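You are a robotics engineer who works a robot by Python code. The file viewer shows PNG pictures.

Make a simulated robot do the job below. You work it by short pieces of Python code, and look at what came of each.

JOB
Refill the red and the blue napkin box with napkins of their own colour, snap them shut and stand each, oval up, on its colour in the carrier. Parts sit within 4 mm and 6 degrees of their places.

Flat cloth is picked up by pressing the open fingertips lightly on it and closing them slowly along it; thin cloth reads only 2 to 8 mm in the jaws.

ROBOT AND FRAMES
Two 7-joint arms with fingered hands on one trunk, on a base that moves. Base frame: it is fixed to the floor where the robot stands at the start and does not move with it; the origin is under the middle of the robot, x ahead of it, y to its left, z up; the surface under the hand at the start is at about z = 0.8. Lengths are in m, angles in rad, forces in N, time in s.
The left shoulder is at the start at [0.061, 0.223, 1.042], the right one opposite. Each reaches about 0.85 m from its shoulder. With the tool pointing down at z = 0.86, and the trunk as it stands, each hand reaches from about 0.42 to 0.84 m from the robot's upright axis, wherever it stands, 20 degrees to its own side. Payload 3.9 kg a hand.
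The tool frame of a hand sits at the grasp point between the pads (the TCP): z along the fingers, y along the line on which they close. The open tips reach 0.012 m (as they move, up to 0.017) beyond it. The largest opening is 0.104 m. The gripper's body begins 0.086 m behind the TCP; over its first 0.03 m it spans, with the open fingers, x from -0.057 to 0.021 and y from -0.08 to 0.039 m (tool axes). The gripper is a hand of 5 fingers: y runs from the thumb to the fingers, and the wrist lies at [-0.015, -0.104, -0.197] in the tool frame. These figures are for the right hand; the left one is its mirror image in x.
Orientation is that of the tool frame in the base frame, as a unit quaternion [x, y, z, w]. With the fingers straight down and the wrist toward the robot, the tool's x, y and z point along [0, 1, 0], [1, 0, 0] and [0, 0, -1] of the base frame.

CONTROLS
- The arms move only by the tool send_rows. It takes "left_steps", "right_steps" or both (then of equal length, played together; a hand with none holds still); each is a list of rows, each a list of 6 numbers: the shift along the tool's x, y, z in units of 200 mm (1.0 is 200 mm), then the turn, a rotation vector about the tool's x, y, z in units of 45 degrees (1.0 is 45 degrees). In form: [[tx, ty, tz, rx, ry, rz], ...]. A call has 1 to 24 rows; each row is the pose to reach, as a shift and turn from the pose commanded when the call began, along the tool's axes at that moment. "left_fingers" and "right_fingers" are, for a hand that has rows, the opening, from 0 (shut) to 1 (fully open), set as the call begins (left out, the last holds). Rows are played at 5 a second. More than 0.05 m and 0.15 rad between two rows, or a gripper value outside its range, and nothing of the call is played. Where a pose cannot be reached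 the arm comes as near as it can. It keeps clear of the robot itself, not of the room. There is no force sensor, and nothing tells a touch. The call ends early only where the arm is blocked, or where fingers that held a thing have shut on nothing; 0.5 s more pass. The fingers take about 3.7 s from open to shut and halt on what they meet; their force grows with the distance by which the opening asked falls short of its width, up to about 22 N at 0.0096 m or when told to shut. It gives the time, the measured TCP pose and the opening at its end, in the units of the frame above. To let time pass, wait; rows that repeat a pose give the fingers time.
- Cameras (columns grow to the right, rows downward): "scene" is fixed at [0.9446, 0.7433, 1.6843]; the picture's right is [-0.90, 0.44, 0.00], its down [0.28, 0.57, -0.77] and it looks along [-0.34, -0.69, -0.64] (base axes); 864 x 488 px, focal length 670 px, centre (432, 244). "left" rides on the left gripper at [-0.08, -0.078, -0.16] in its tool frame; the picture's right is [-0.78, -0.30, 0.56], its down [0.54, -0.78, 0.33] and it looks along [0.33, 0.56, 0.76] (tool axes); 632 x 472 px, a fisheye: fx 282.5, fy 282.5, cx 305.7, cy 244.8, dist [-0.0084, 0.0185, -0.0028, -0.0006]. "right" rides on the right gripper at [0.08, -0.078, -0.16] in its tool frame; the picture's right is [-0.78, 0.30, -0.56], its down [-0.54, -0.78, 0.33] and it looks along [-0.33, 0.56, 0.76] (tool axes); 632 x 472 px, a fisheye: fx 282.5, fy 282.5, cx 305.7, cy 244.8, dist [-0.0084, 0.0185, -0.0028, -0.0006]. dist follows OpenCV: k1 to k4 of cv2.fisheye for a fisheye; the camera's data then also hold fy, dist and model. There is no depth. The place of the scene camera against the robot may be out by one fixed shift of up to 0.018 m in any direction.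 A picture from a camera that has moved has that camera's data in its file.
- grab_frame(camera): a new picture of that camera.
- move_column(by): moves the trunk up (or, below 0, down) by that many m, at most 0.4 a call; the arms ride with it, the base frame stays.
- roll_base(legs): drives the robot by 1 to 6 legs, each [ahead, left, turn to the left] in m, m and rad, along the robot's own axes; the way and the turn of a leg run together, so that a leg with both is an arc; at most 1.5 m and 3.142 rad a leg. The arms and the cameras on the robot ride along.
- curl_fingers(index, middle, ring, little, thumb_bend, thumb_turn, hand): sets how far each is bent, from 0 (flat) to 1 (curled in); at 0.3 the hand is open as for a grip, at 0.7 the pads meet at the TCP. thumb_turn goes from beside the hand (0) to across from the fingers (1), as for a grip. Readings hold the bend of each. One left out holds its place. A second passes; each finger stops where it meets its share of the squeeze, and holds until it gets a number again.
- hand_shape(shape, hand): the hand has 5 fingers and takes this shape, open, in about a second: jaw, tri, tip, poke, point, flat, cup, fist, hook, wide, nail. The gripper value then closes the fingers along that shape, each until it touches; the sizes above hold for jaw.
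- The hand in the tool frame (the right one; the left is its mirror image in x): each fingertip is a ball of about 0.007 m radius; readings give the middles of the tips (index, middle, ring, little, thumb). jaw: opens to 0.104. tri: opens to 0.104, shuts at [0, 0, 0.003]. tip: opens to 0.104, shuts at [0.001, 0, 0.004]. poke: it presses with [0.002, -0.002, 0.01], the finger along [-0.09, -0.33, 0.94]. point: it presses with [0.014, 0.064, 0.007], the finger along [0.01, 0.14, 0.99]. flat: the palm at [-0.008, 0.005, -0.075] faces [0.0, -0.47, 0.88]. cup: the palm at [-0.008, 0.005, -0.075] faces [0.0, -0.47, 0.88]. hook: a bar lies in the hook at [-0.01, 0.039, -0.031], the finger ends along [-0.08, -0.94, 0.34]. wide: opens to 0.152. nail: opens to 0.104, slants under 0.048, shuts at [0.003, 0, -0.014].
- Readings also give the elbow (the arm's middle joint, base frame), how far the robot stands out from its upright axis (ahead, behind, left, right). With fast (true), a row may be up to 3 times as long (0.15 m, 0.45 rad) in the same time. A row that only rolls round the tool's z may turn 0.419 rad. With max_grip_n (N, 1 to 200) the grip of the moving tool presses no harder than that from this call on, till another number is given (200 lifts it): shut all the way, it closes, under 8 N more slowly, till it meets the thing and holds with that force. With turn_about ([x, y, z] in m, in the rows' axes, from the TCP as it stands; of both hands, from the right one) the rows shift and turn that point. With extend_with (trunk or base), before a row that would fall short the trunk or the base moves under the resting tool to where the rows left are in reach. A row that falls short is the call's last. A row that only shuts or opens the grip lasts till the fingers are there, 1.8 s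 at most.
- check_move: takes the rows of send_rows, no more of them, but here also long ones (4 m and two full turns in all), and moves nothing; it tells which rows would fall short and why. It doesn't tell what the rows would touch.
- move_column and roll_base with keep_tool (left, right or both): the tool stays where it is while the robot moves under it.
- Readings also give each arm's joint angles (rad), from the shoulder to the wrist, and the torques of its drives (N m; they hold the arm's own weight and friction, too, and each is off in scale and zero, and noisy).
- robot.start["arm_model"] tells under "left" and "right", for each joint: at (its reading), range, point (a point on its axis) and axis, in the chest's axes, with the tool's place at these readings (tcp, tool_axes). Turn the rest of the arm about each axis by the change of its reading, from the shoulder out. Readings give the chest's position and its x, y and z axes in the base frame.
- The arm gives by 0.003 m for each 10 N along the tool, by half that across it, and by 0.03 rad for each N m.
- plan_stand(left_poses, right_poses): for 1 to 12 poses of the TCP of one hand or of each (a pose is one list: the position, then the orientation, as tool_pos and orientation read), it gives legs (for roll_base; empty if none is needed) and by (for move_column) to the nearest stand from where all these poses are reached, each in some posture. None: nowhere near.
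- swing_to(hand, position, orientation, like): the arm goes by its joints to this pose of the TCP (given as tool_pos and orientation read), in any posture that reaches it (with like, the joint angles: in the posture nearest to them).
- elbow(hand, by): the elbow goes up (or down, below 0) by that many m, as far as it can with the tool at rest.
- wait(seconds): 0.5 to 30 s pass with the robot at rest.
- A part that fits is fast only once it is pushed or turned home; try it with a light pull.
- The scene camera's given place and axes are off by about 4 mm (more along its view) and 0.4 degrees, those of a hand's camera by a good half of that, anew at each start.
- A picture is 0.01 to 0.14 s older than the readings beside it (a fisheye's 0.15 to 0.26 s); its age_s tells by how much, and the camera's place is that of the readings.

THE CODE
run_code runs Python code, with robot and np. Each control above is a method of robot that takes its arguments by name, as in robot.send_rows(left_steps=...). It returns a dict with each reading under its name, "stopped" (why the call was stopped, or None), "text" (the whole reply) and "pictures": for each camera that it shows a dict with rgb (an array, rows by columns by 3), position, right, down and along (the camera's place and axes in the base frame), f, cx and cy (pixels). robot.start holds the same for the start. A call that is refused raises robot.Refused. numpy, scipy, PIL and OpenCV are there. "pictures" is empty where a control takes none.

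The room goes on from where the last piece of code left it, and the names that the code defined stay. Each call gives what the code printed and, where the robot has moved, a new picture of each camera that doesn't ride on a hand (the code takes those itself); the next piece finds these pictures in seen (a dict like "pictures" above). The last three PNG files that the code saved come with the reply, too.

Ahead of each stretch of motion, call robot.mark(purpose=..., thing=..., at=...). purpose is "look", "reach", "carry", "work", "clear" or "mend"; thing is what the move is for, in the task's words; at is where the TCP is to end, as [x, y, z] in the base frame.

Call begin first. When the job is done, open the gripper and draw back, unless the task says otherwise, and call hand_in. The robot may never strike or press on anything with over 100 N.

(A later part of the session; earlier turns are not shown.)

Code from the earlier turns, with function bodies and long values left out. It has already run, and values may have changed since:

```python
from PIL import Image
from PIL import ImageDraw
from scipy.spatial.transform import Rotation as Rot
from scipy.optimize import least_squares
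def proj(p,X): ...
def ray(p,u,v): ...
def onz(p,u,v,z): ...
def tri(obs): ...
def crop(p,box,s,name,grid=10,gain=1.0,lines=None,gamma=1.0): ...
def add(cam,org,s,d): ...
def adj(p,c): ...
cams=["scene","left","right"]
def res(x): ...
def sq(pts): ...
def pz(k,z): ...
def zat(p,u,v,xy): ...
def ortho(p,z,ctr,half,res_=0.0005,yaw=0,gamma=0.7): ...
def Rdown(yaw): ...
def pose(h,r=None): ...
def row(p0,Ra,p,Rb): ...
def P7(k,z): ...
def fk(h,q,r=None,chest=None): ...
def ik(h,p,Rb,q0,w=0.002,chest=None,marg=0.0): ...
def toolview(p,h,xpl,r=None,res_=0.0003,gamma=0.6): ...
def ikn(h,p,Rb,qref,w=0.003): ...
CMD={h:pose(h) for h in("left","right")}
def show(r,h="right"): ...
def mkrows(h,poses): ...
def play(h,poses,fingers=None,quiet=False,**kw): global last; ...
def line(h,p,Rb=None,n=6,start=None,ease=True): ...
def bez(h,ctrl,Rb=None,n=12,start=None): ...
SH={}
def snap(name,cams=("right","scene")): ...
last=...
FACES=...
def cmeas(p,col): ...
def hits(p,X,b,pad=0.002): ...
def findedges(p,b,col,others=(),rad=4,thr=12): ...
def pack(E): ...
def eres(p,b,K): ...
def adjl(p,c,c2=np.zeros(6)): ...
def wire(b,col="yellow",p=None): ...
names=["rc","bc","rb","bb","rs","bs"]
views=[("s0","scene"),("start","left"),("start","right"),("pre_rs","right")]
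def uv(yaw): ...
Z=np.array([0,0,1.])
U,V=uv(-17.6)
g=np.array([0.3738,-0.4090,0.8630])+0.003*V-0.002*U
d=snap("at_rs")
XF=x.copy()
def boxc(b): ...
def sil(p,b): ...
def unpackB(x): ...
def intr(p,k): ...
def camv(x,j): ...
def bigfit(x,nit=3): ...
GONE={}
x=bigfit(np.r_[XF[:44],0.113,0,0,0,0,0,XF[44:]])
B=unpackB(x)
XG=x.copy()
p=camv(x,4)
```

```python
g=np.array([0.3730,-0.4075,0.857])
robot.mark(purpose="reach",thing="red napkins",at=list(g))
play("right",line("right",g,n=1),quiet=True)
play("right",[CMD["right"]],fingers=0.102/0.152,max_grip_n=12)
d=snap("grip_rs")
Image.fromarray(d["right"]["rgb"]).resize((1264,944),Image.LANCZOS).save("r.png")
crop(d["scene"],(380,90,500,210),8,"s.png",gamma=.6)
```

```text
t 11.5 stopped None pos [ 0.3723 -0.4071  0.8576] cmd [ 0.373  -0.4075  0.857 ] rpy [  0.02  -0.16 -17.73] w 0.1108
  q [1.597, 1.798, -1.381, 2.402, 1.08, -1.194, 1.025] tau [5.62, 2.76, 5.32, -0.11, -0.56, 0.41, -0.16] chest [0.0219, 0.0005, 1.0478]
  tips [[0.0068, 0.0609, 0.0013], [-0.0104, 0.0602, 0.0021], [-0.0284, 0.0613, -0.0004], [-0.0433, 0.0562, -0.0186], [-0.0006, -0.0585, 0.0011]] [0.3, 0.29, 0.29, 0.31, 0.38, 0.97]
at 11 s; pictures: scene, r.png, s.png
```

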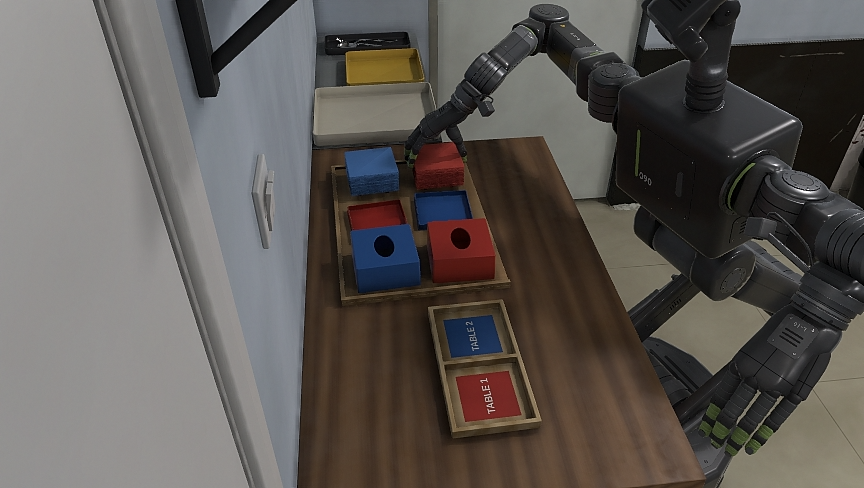

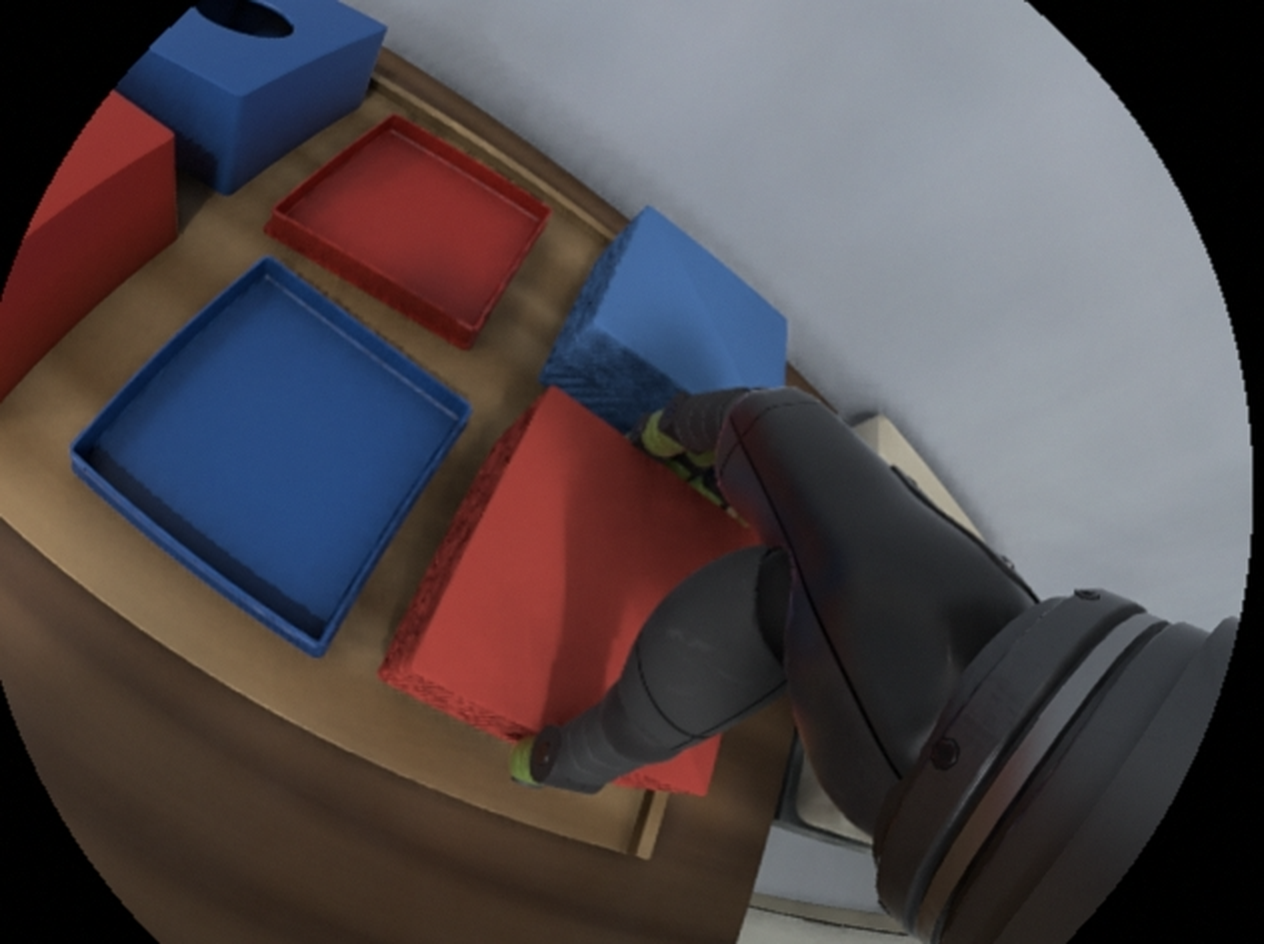

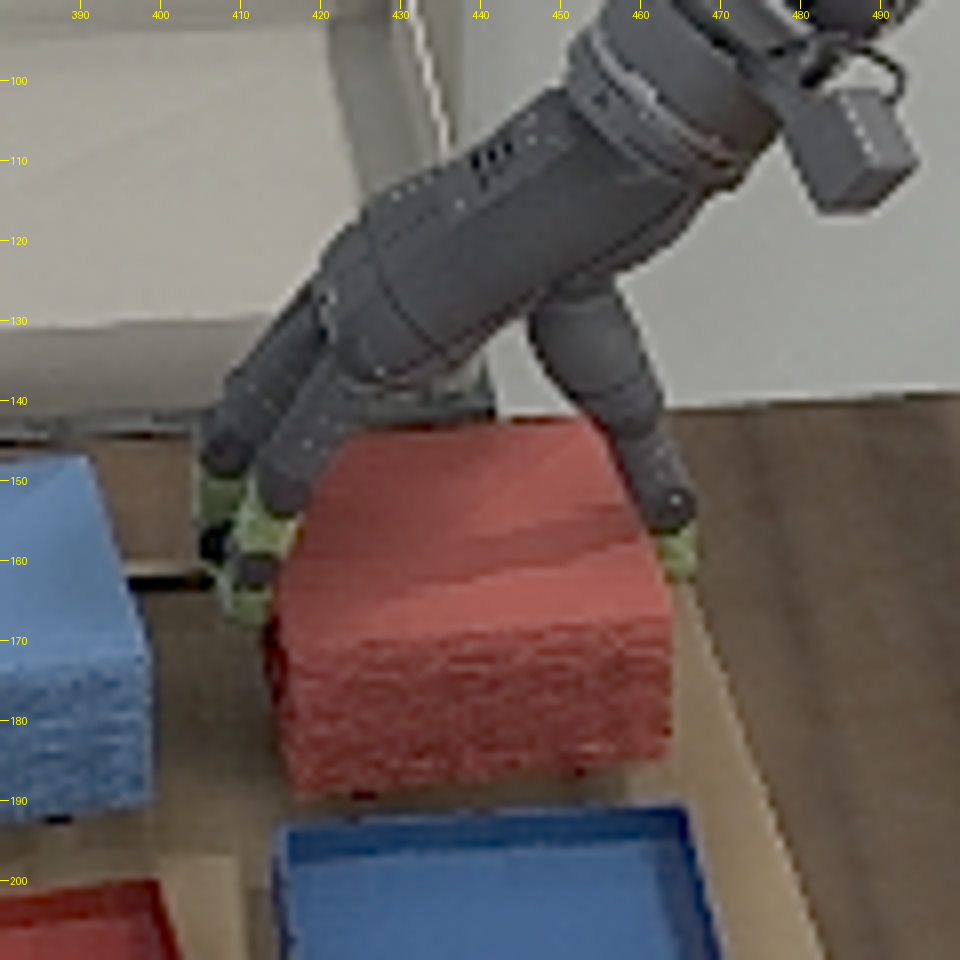

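```python
robot.mark(purpose="carry",thing="red napkins",at=[0.559,-0.311,0.848])
play("right",line("right",CMD["right"][0]+0.035*Z,n=4))
d=snap("lift_rs")
Image.fromarray(d["right"]["rgb"]).resize((1264,944),Image.LANCZOS).save("r.png")
crop(d["scene"],(380,80,500,200),8,"s.png",gamma=.6)
```

```text
t 12.7 stopped None pos [ 0.3729 -0.4064  0.8917] cmd [ 0.373  -0.4075  0.892 ] rpy [  0.09  -0.07 -17.73] w 0.1108
  q [1.641, 1.782, -1.276, 2.388, 1.199, -1.295, 0.974] tau [5.74, 1.37, 5.75, -0.58, -0.7, 0.64, -0.15] chest [0.022, 0.0004, 1.0478]
  tips [[0.0057, 0.0632, 0.0001], [-0.0115, 0.0608, 0.0023], [-0.0269, 0.0605, 0.0], [-0.0415, 0.0542, -0.0178], [-0.0006, -0.0585, 0.0011]] [0.29, 0.29, 0.29, 0.33, 0.38, 0.95]
at 13 s; pictures: scene, r.png, s.png
```

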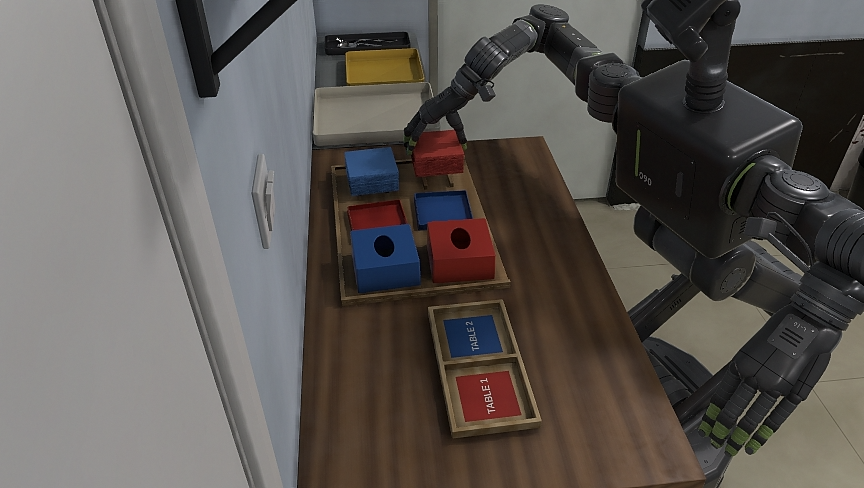

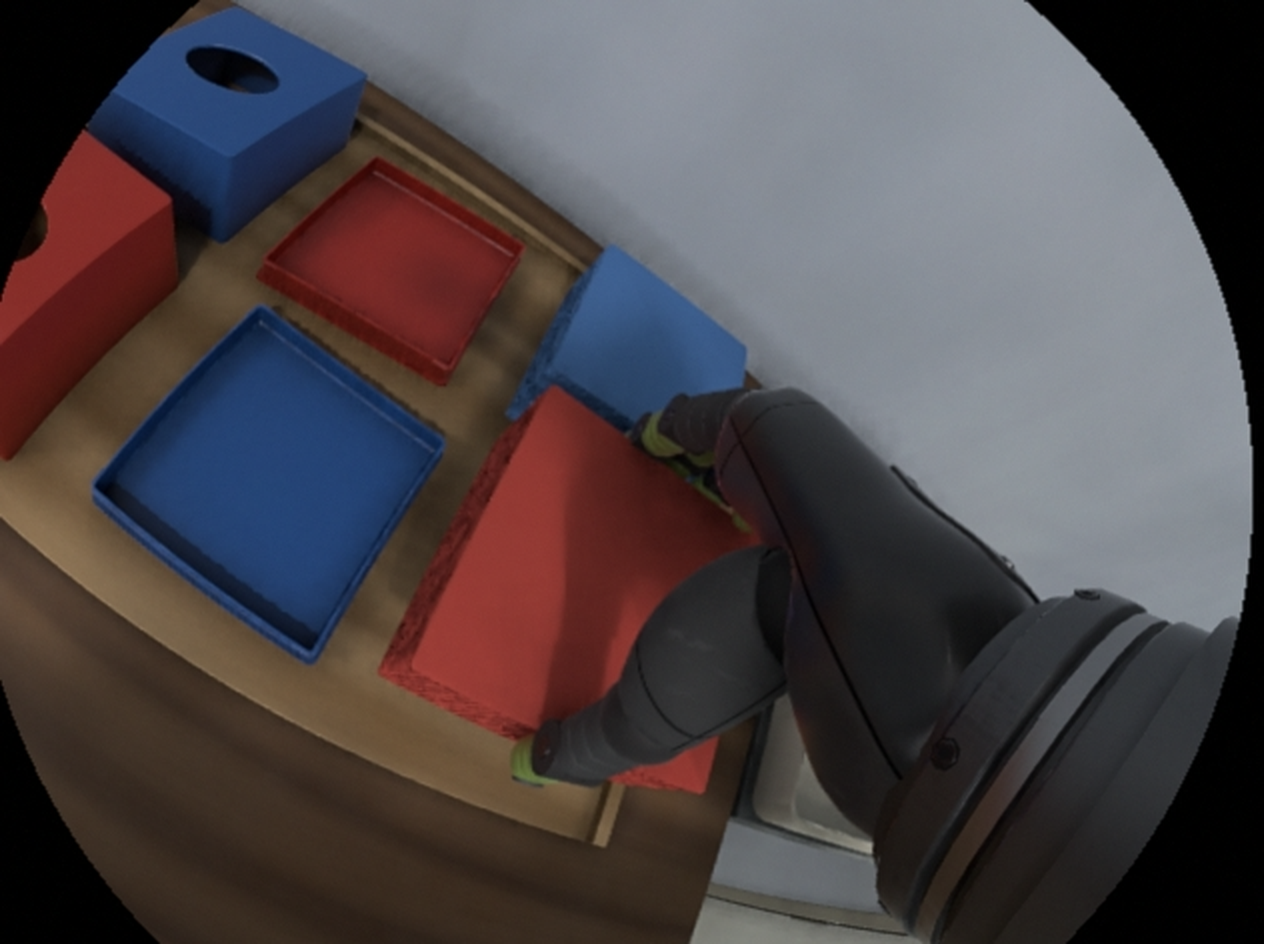

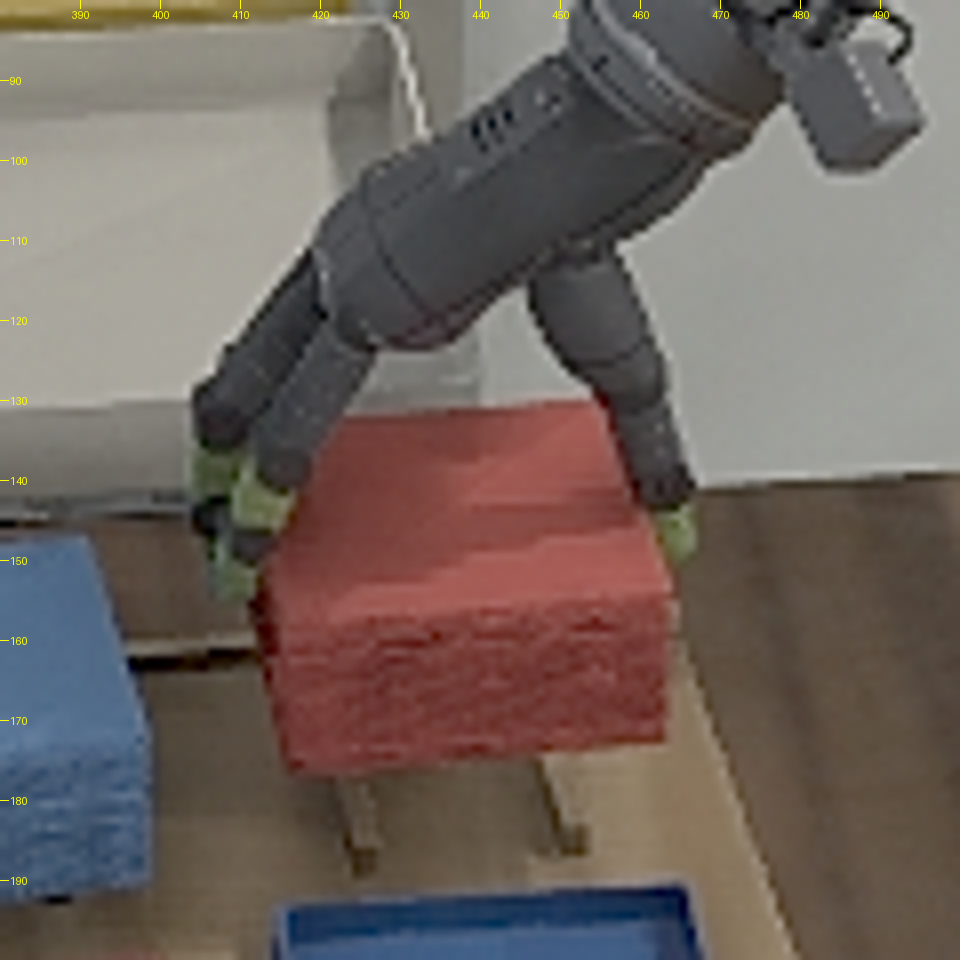

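```python
views+= [("grip_rs","right"),("lift_rs","right")]; GONE={"grip_rs":["rs"],"lift_rs":["rs"]}
x=bigfit(np.r_[XG,XG[-6:],XG[-6:]],2); B=unpackB(x)
for n in names: print(n,np.round(B[n],4).tolist())
np.set_printoptions(suppress=True,linewidth=150)
print(np.round(x[26:].reshape(-1,6),4))
XG=x.copy(); HE={c:x[26+6*i:32+6*i] for i,c in enumerate(cams)}; SC=camv(x,0)
def rob(r): r=r/0.4; return np.sign(r)*np.sqrt(2*(np.sqrt(1+r*r)-1))*0.6
def rcam(name,c2=np.zeros(6)): return intr(adjl(SH[name]["right"],HE["right"],c2),XG[45:48])
def scam(name): q=dict(SC); q["rgb"]=SH[name]["scene"]["rgb"]; return q
def locate(name,static,occl=()):
    c=np.zeros(6)
    for it in range(3):
        p=rcam(name,c); EE=[]
        for n in static:
            E=findedges(p,B[n],n[0],[(B[o],o[0]) for o in static if o!=n]+list(occl),rad=4 if it==0 else 2)
            if E: EE.append((n,pack(E)))
        c=least_squares(lambda c:np.r_[rob(np.concatenate([eres(rcam(name,c),B[n],K)+XG[48] for n,K in EE])),c/([.001]*3+[.002]*3)],c,x_scale="jac").x
    print("cam corr",np.round(c,4),[(n,len(K[0])) for n,K in EE])
    return rcam(name,c),c
def fitbox(ps,b,col,occl=(),free=(0,1,2,3,6,7),extra=None,rads=(6,3,2)):
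    b=np.array(list(b)+[0,0][:max(0,8-len(b))],float); b0=b.copy(); free=list(free); sig=np.array([.01,.01,.01,5,.01,.01,4,4,.01])
    for rad in rads:
        EE=[(p,findedges(p,b,col,occl,rad=rad if p.get("model") else min(rad,3))) for p in ps]; EE=[(p,pack(E)) for p,E in EE if E]
        def f(y):
            bb=b.copy(); bb[free]=y
            r=np.r_[rob(np.concatenate([eres(p,bb,K)+(XG[48] if p.get("model") else XG[49]) for p,K in EE])),(y-b0[free])/sig[free]]
            if extra:
                Vv=boxc(bb)[0]; r=np.r_[r,np.concatenate([(proj(p,Vv[i])[0]-u)/0.5 for p,i,u in extra])]
            return r
        s=least_squares(f,b[free],x_scale="jac"); b[free]=s.x
    print("box",np.round(b,4),"n",[len(K[0]) for p,K in EE],"rms",[round(float(np.median(np.abs(eres(p,b,K)))),2) for p,K in EE],"sd",np.round(np.sqrt(np.diag(np.linalg.inv(s.jac.T@s.jac))),4))
    return b
def inhand(name,b,c=np.zeros(6)):
    p,Rm=pose("right",SH[name]["r"]); Rc=Rot.from_rotvec(c[3:]).as_matrix(); cp=SH[name]["right"]["position"]
    p=cp+c[:3]+Rc@(p-cp); Rm=Rc@Rm
    return Rm.T@(np.array(b[:3])-p),Rm.T@boxc(b)[1]
def toolfor(G,pos,yaw,tilt=(0,0)):
    Rb=boxc([0,0,0,yaw,1,1,tilt[0],tilt[1]])[1]@G[1].T; return np.array(pos)-Rb@G[0],Rb
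b=list(B["rs"]); b[2]+=0.035; b[3]-=3
st=["rc","bc","rb","bb","bs"]
p,c=locate("lift_rs",st,[(b,"r")])
b=fitbox([p,scam("lift_rs")],b,"r",[(B[o],o[0]) for o in st]); fitbox([p],b,"r",[(B[o],o[0]) for o in st])
G=inhand("lift_rs",b,c); print(G)
crop(p,(180,180,400,410),5,"a.png",gamma=.6,lines=wire(b,p=p))
crop(scam("lift_rs"),(400,115,480,190),10,"b.png",gamma=.6,lines=wire(b,p=SC))
```

```text
cost 197.18147690935294 per view [0.59, 0.47, 0.26, 0.32, 0.32, 0.31, 0.29]
rc [0.4614, -0.131, 0.8079, -20.5125, 0.1171, 0.0594]
bc [0.6033, -0.1745, 0.8079, -15.211, 0.1171, 0.0594]
rb [0.5595, -0.3148, 0.8079, -13.5336, 0.1188, 0.0138, 0.0, 0.0, 0.117]
bb [0.4167, -0.2891, 0.8079, -20.5616, 0.1188, 0.0138, 0.0, 0.0, 0.117]
rs [0.3734, -0.4116, 0.8197, -17.6474, 0.1075, 0.0496]
bs [0.5158, -0.4565, 0.8197, -14.4613, 0.1075, 0.0496]
[[-0.0073 -0.0007 -0.0075 -0.0052 -0.0013  0.0003]
 [-0.0026  0.0029  0.0003 -0.0032 -0.0041 -0.0006]
 [ 0.0032  0.0006  0.0026 -0.0048  0.0006  0.0053]
 [ 0.117  -0.0054  1.3689  1.4634  0.0502 -0.1715]
 [ 0.      0.      0.      0.0005 -0.0004  0.0001]
 [-0.0002  0.0005  0.      0.001   0.      0.0009]
 [ 0.0001 -0.0001 -0.0008 -0.0007 -0.0041  0.0042]
 [-0.0003 -0.0024  0.0003  0.0007  0.0025 -0.007 ]
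 [ 0.      0.0007  0.0019  0.0005  0.0006  0.0001]
 [ 0.0005  0.0009 -0.0004  0.0012  0.001   0.0004]
 [-0.0002  0.0005 -0.001  -0.0002 -0.0001  0.0007]]
cam corr [-0.0003  0.0006 -0.0011 -0.0003 -0.0006  0.0004] [('rc', 37), ('bc', 23), ('rb', 67), ('bb', 100), ('bs', 19)]
box [  0.3738  -0.4114   0.8527 -18.103    0.1075   0.0496   0.9604   1.0614] n [74, 18] rms [0.11, 0.26] sd [0.0001 0.0001 0.0002 0.1705 0.3723 0.4598]
box [  0.3738  -0.4114   0.8526 -18.0963   0.1075   0.0496   0.9196   1.0683] n [74] rms [0.11] sd [0.0001 0.0001 0.0003 0.18   0.4087 0.5023]
(array([-0.00500263,  0.00264475,  0.03797187]), array([[-0.0069977 ,  0.99985766, -0.01535236],
       [ 0.99976864,  0.0073077 ,  0.02023013],
       [ 0.02033944, -0.01520724, -0.99967747]]))
at 13 s; pictures: a.png, b.png
```

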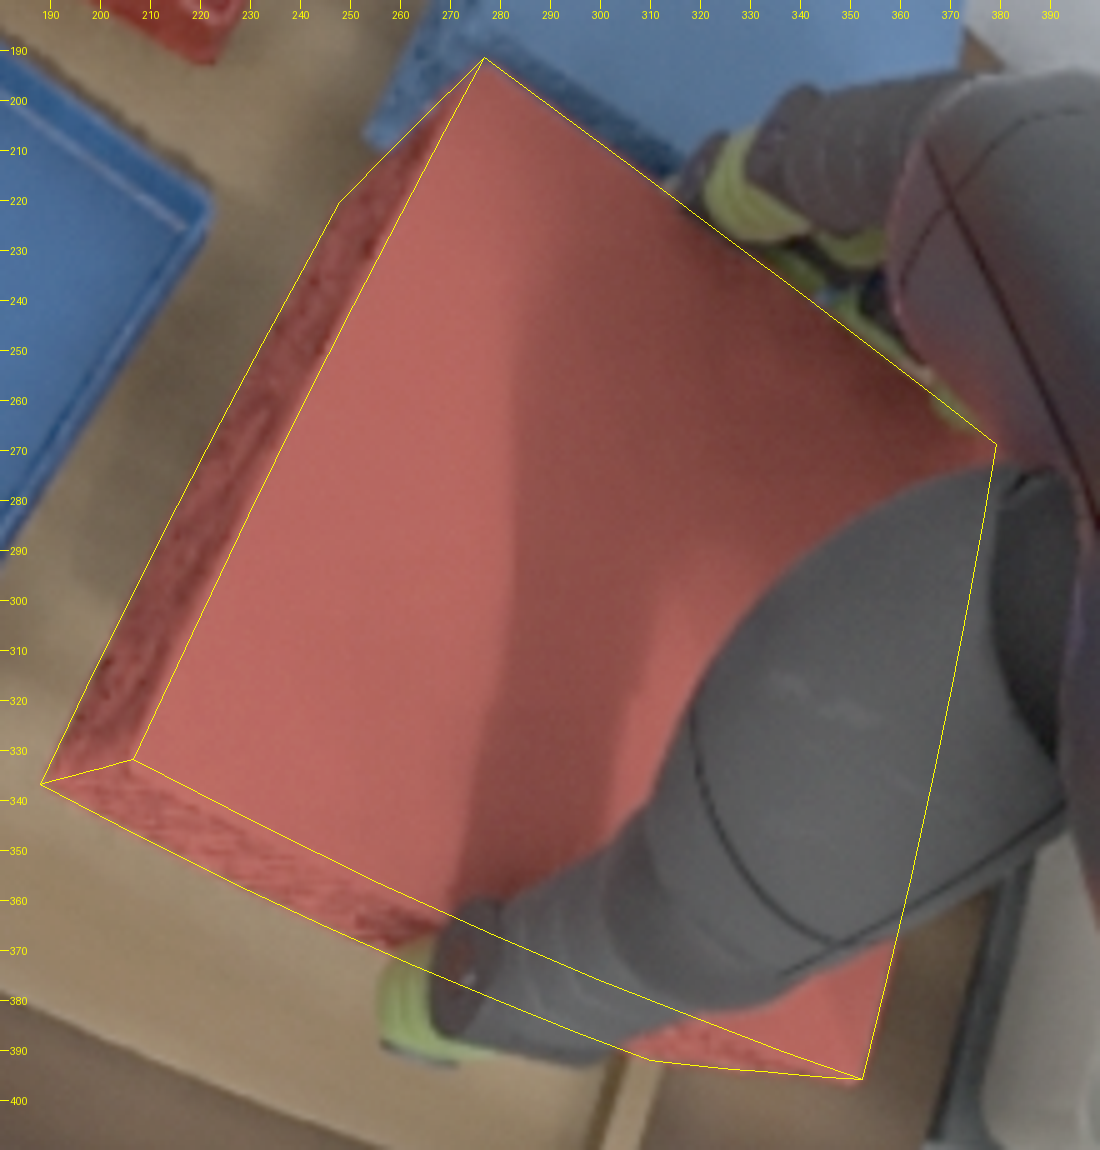

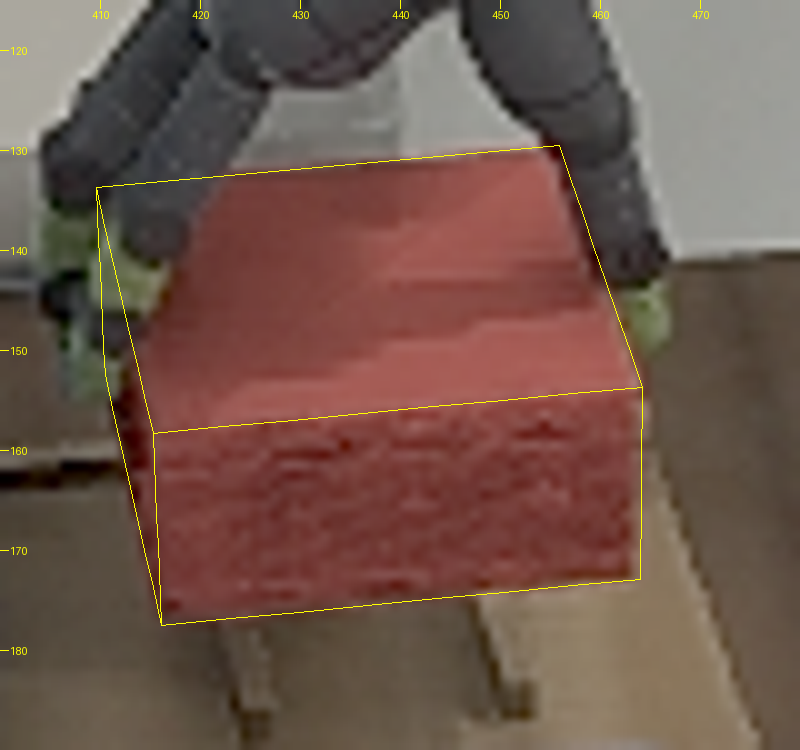

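```python
def boxdist(X,b):
    V_,Rm=boxc(b); L=(X-np.array(b[:3]))@Rm-[0,0,b[5]/2]; d=np.abs(L)-[b[4]/2,b[4]/2,b[5]/2]
    return np.linalg.norm(np.maximum(d,0),axis=1)+np.minimum(d.max(1),0)
def clearance(poses,off,size,obst,start=None):
    ps=[start or CMD["right"]]+poses; t=np.linspace(-1,1,9)*size/2
    L=np.array([[a,s*size/2,0] for a in t for s in(-1,1)]+[[s*size/2,a,0] for a in t for s in(-1,1)])+off
    X=np.concatenate([(ps[i][0]*(1-k)+ps[i+1][0]*k)+L@ps[i][1].T for i in range(len(ps)-1) for k in(0,.33,.66,1)])
    return {n:round(float(boxdist(X,b).min()),4) for n,b in obst.items()}
Rt=Rdown(-13.15); tp=np.array([0.5595,-0.3148,0.8295])-Rt@G[0]
U,V=uv(-18); c0=CMD["right"][0]
path=bez("right",[c0+0.06*V+0.04*Z,[tp[0]-0.01*U[0],tp[1]-0.01*U[1],0.93],tp],Rt,n=14)
cl=clearance(path,G[0],0.108,{n:B[n] for n in st}); print(cl,tp)
if min(cl[n] for n in("bs","bc","rc"))>0.015:
    play("right",path)
    d=snap("hov_rs")
    Image.fromarray(d["right"]["rgb"]).resize((1264,944),Image.LANCZOS).save("r.png")
    crop(d["scene"],(325,130,445,250),8,"s.png",gamma=.6)
    crop(d["right"],(170,180,390,410),5,"a.png",gamma=.6)
```

```text
{'rc': 0.0451, 'bc': 0.0324, 'rb': 0.0078, 'bb': 0.0258, 'bs': 0.0205} [ 0.55806271 -0.30932686  0.86747187]
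t 16.9 stopped None pos [ 0.5564 -0.3081  0.8657] cmd [ 0.5581 -0.3093  0.8675] rpy [  0.07   0.09 -13.24] w 0.1111
  q [1.573, 1.079, -1.278, 1.904, 0.981, -1.395, 1.047] tau [19.06, 2.72, 6.8, 0.25, -0.69, 0.55, -0.15] chest [0.0234, -0.0003, 1.0483]
  tips [[0.0056, 0.0615, -0.001], [-0.0102, 0.0612, 0.0032], [-0.0282, 0.0612, -0.0014], [-0.0415, 0.0542, -0.0178], [0.0002, -0.0575, 0.0007]] [0.3, 0.29, 0.29, 0.33, 0.38, 0.97]
at 17 s; pictures: scene, r.png, s.png, a.png
```

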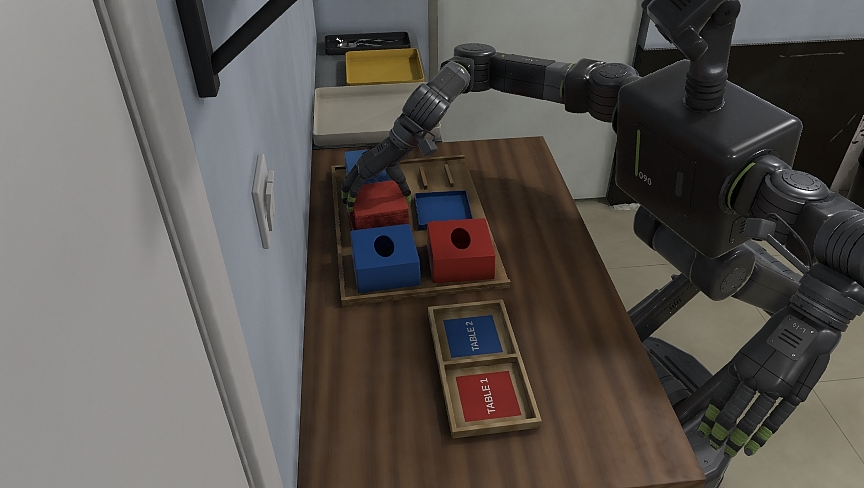

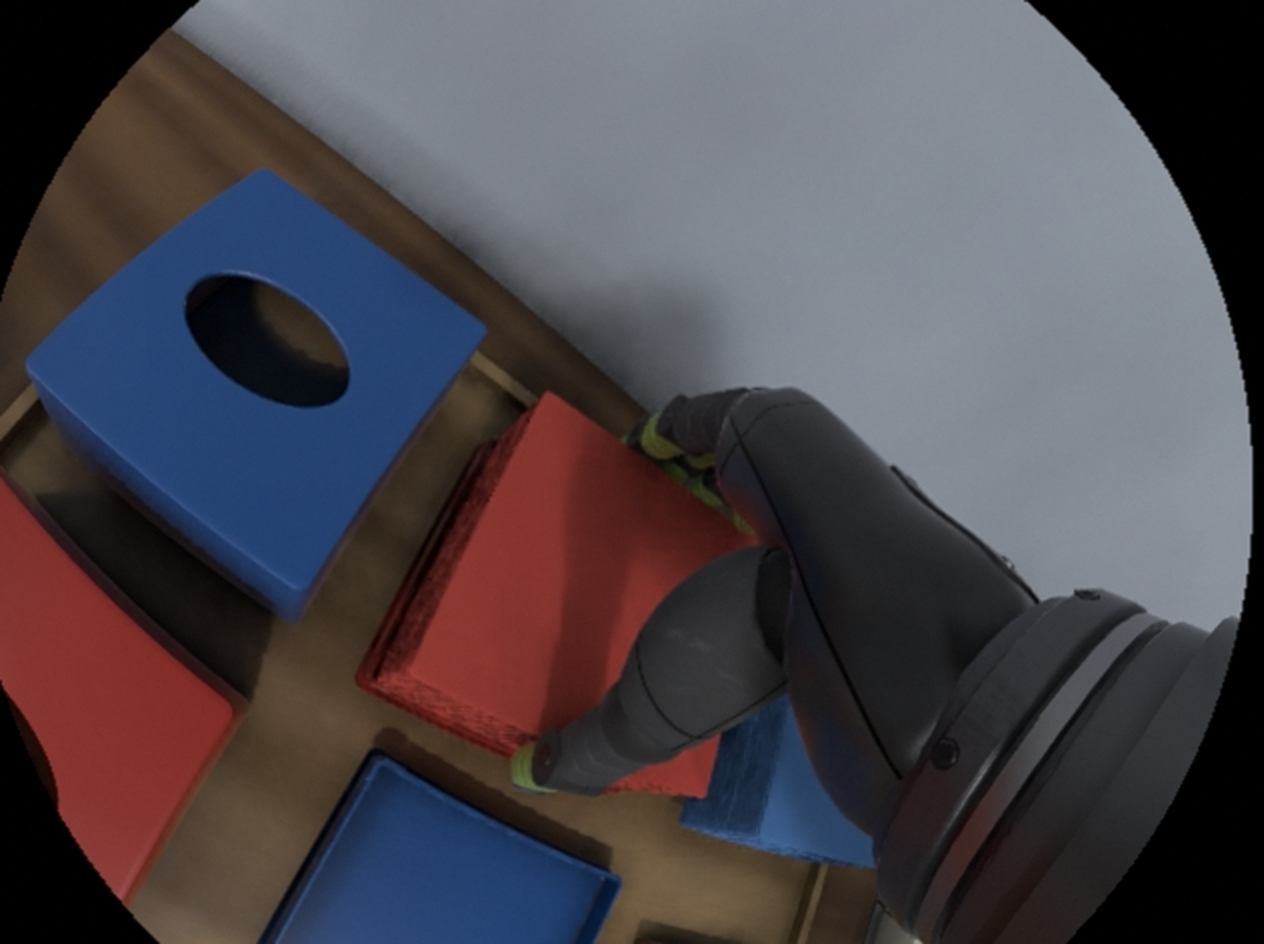

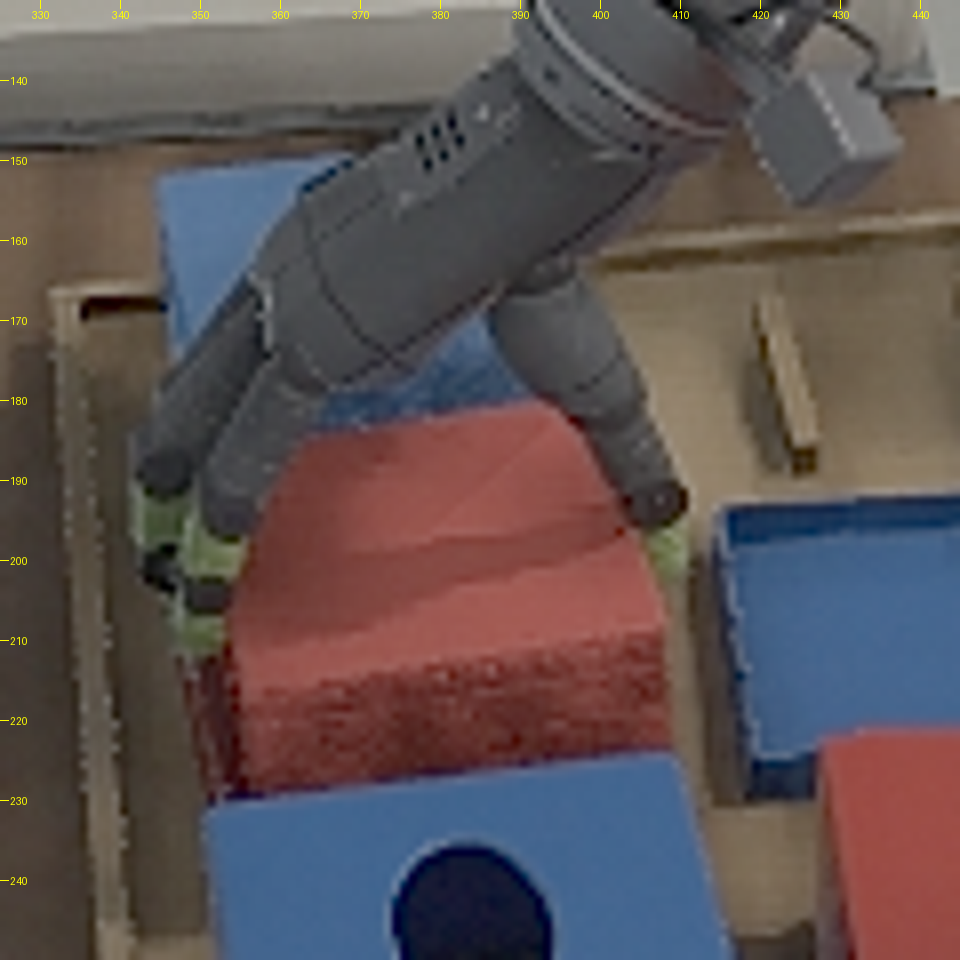

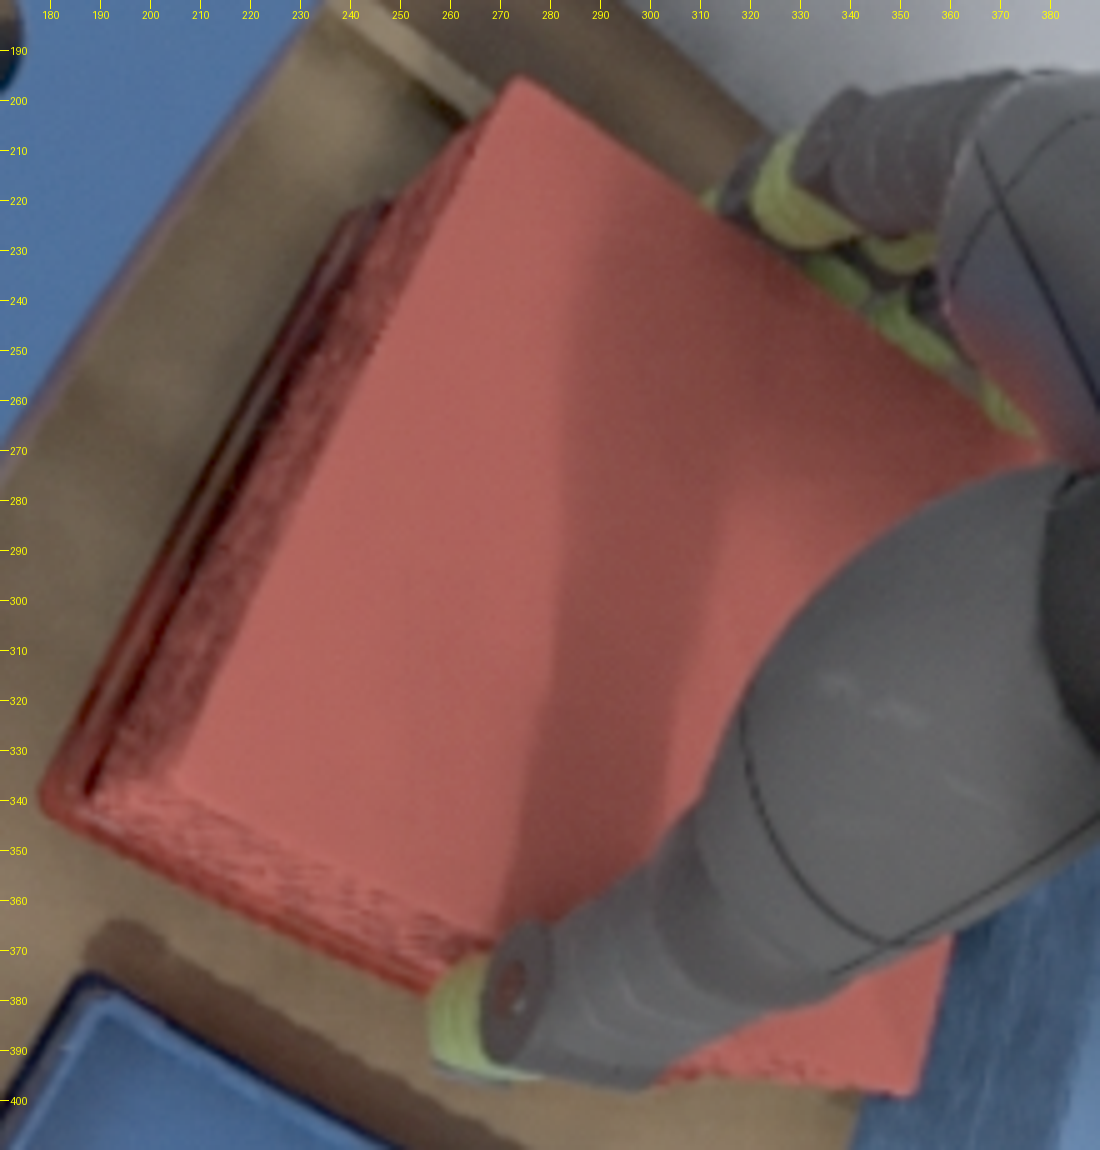

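```python
def orthog(p,z,ctr,yaw,name,half=0.07,res_=0.000125,sizes=(),gamma=0.55):
    im=Image.fromarray(ortho(p,z,ctr,(half,half),res_,yaw,gamma)); d=ImageDraw.Draw(im); n=im.size[0]
    for k in range(-int(half*100)+1,int(half*100)):
        q=(half-k*0.01)/res_; d.line([(q,0),(q,10)],fill="yellow"); d.text((q-6,12),str(k*10),fill="yellow"); d.line([(0,q),(10,q)],fill="yellow"); d.text((12,q-5),str(k*10),fill="yellow")
    for s,col in sizes:
        a=(half-s/2)/res_; b_=(half+s/2)/res_
        for t in np.arange(a,b_,16):
            for pt in((t,a),(t,b_),(a,t),(b_,t)): d.ellipse([pt[0]-1,pt[1]-1,pt[0]+1,pt[1]+1],fill=col)
    im.save(name)
hb=[0.557,-0.314,0.81,-13.5,0.118,0.07]
p,c=locate("hov_rs",["rc","bc","bb","bs"],[(hb,"r")])
orthog(p,0.8217,B["rb"][:2],B["rb"][3],"a.png",sizes=[(0.115,"cyan"),(0.111,"lime")])
orthog(p,0.8275,B["rb"][:2],B["rb"][3],"b.png",sizes=[(0.1075,"yellow")])
crop(p,(0,70,440,472),3,"c.png",grid=0,gamma=.6,lines=sum([wire(B[n],p=p) for n in st],[]))
```

```text
cam corr [ 0.0024  0.0013 -0.0012 -0.0015 -0.0021  0.0021] [('rc', 44), ('bc', 99), ('bb', 31), ('bs', 20)]
at 17 s; pictures: a.png, b.png, c.png
```

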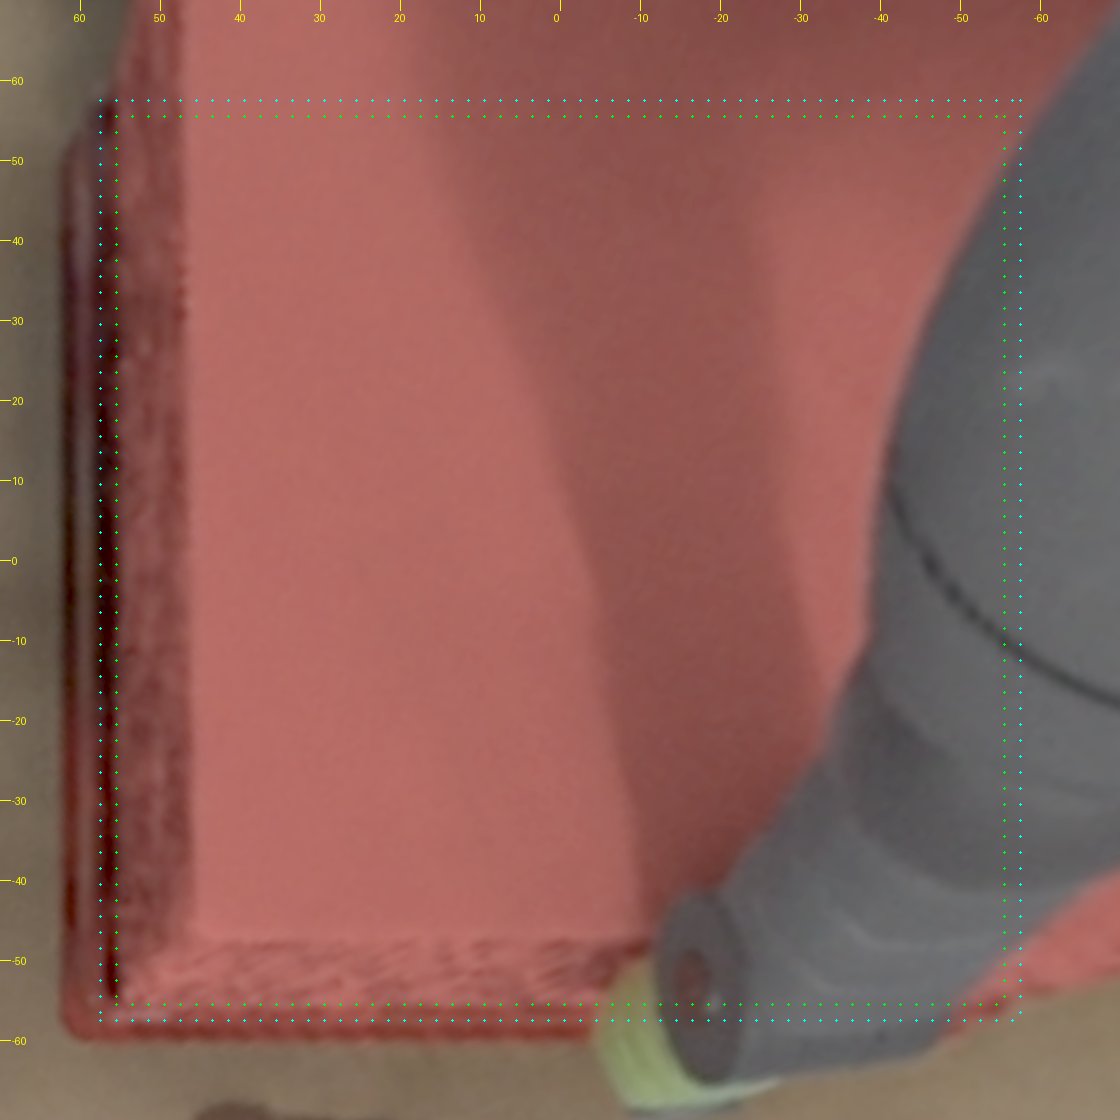

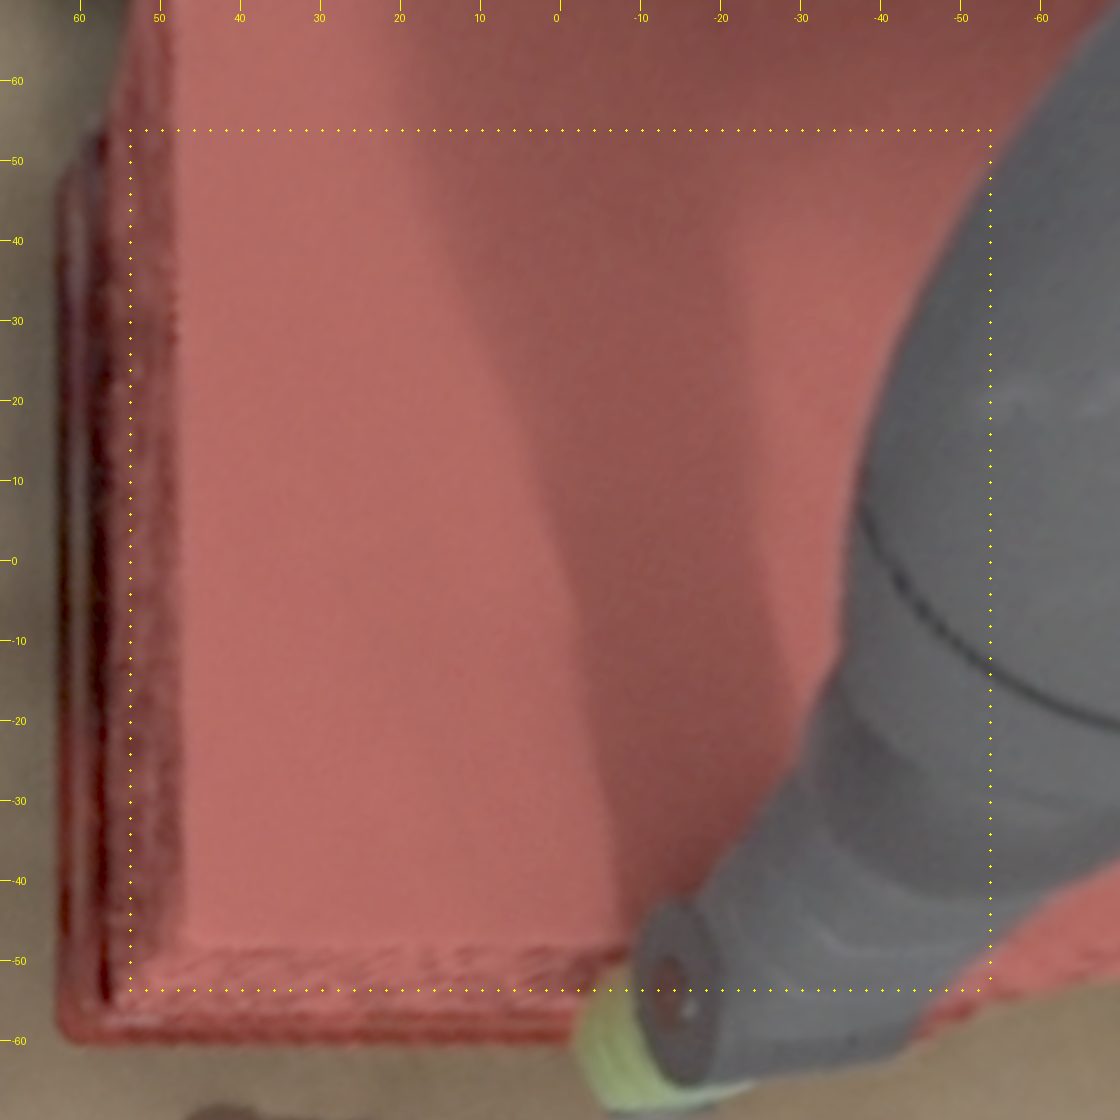

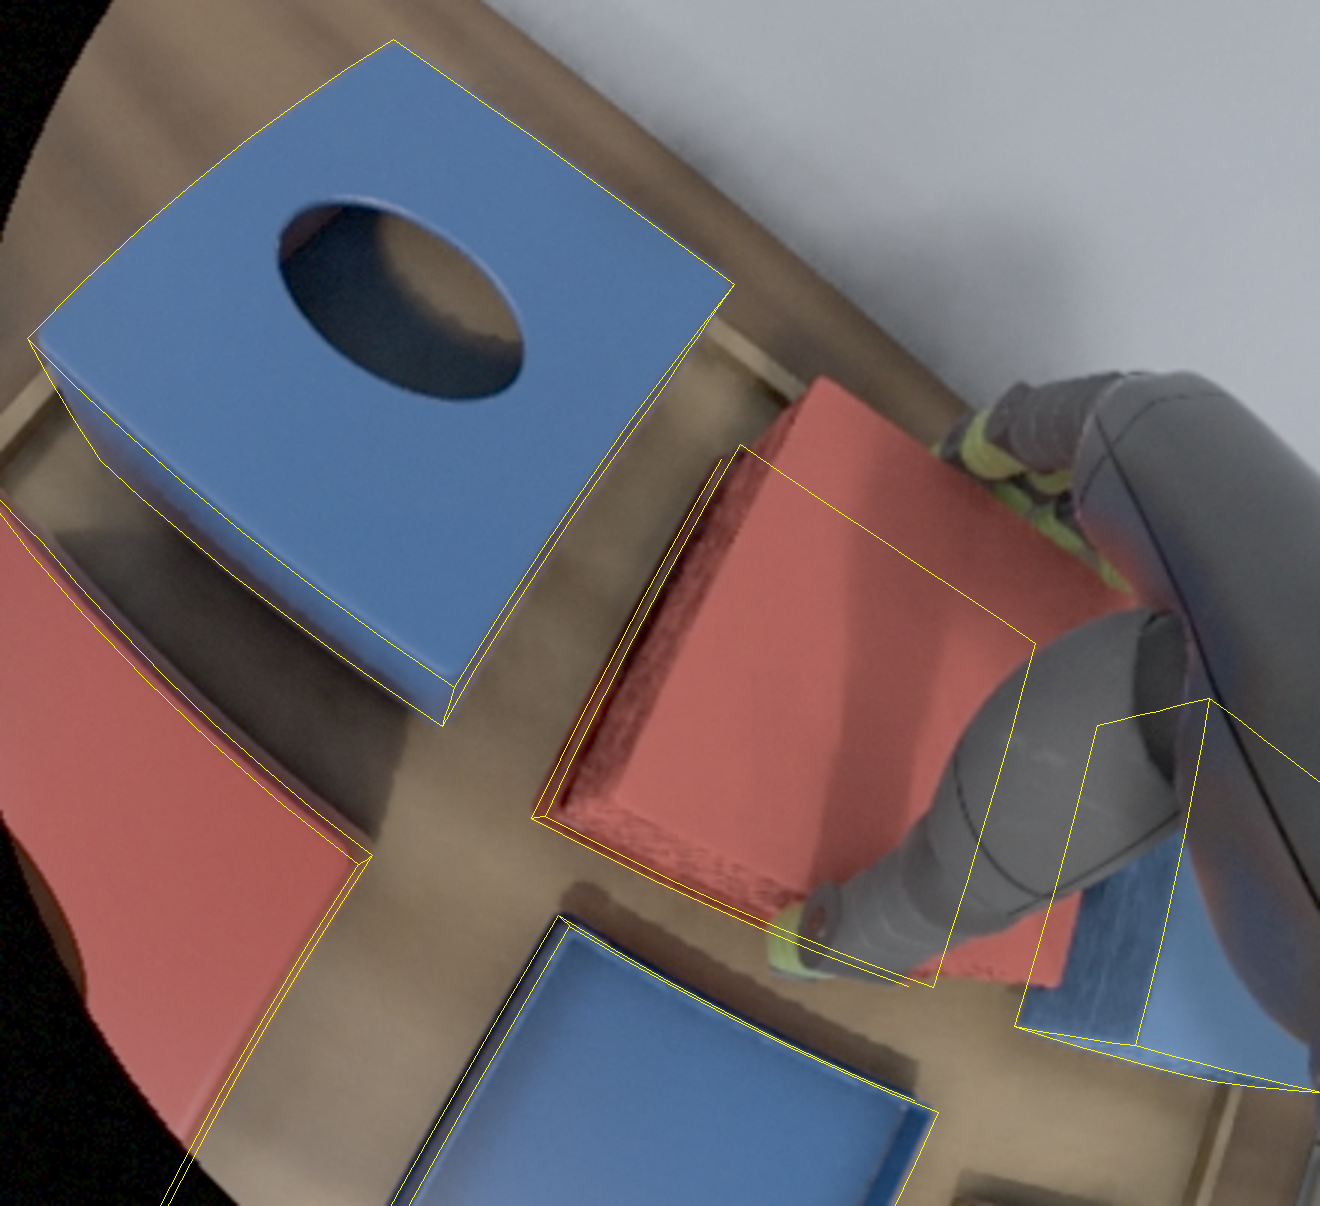

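```python
U,V=uv(-13.5)
play("right",line("right",CMD["right"][0]+0.0028*U-0.0005*V-0.004*Z,n=2))
d=snap("hov_rs2")
p,c=locate("hov_rs2",["rc","bc","bb","bs"],[(hb,"r")])
orthog(p,0.8225,B["rb"][:2],B["rb"][3],"a.png")
crop(d["scene"],(325,150,425,250),8,"s.png",gamma=.6)
```

```text
t 17.8 stopped None pos [ 0.5607 -0.3108  0.8638] cmd [ 0.5607 -0.3105  0.8635] rpy [ -0.02   0.16 -13.32] w 0.1104
  q [1.602, 1.08, -1.319, 1.892, 0.988, -1.372, 1.052] tau [18.15, 1.4, 6.7, 0.35, -0.83, 0.67, -0.19] chest [0.0236, -0.0003, 1.0478]
  tips [[0.0065, 0.0617, 0.001], [-0.0102, 0.0612, 0.0032], [-0.0282, 0.0612, -0.0014], [-0.0415, 0.0542, -0.0178], [0.0002, -0.0575, 0.0007]] [0.29, 0.29, 0.29, 0.33, 0.38, 0.97]
cam corr [ 0.0013  0.0015 -0.0004 -0.0009 -0.0019  0.0009] [('rc', 42), ('bc', 100), ('bb', 26), ('bs', 20)]
at 18 s; pictures: scene, a.png, s.png
```

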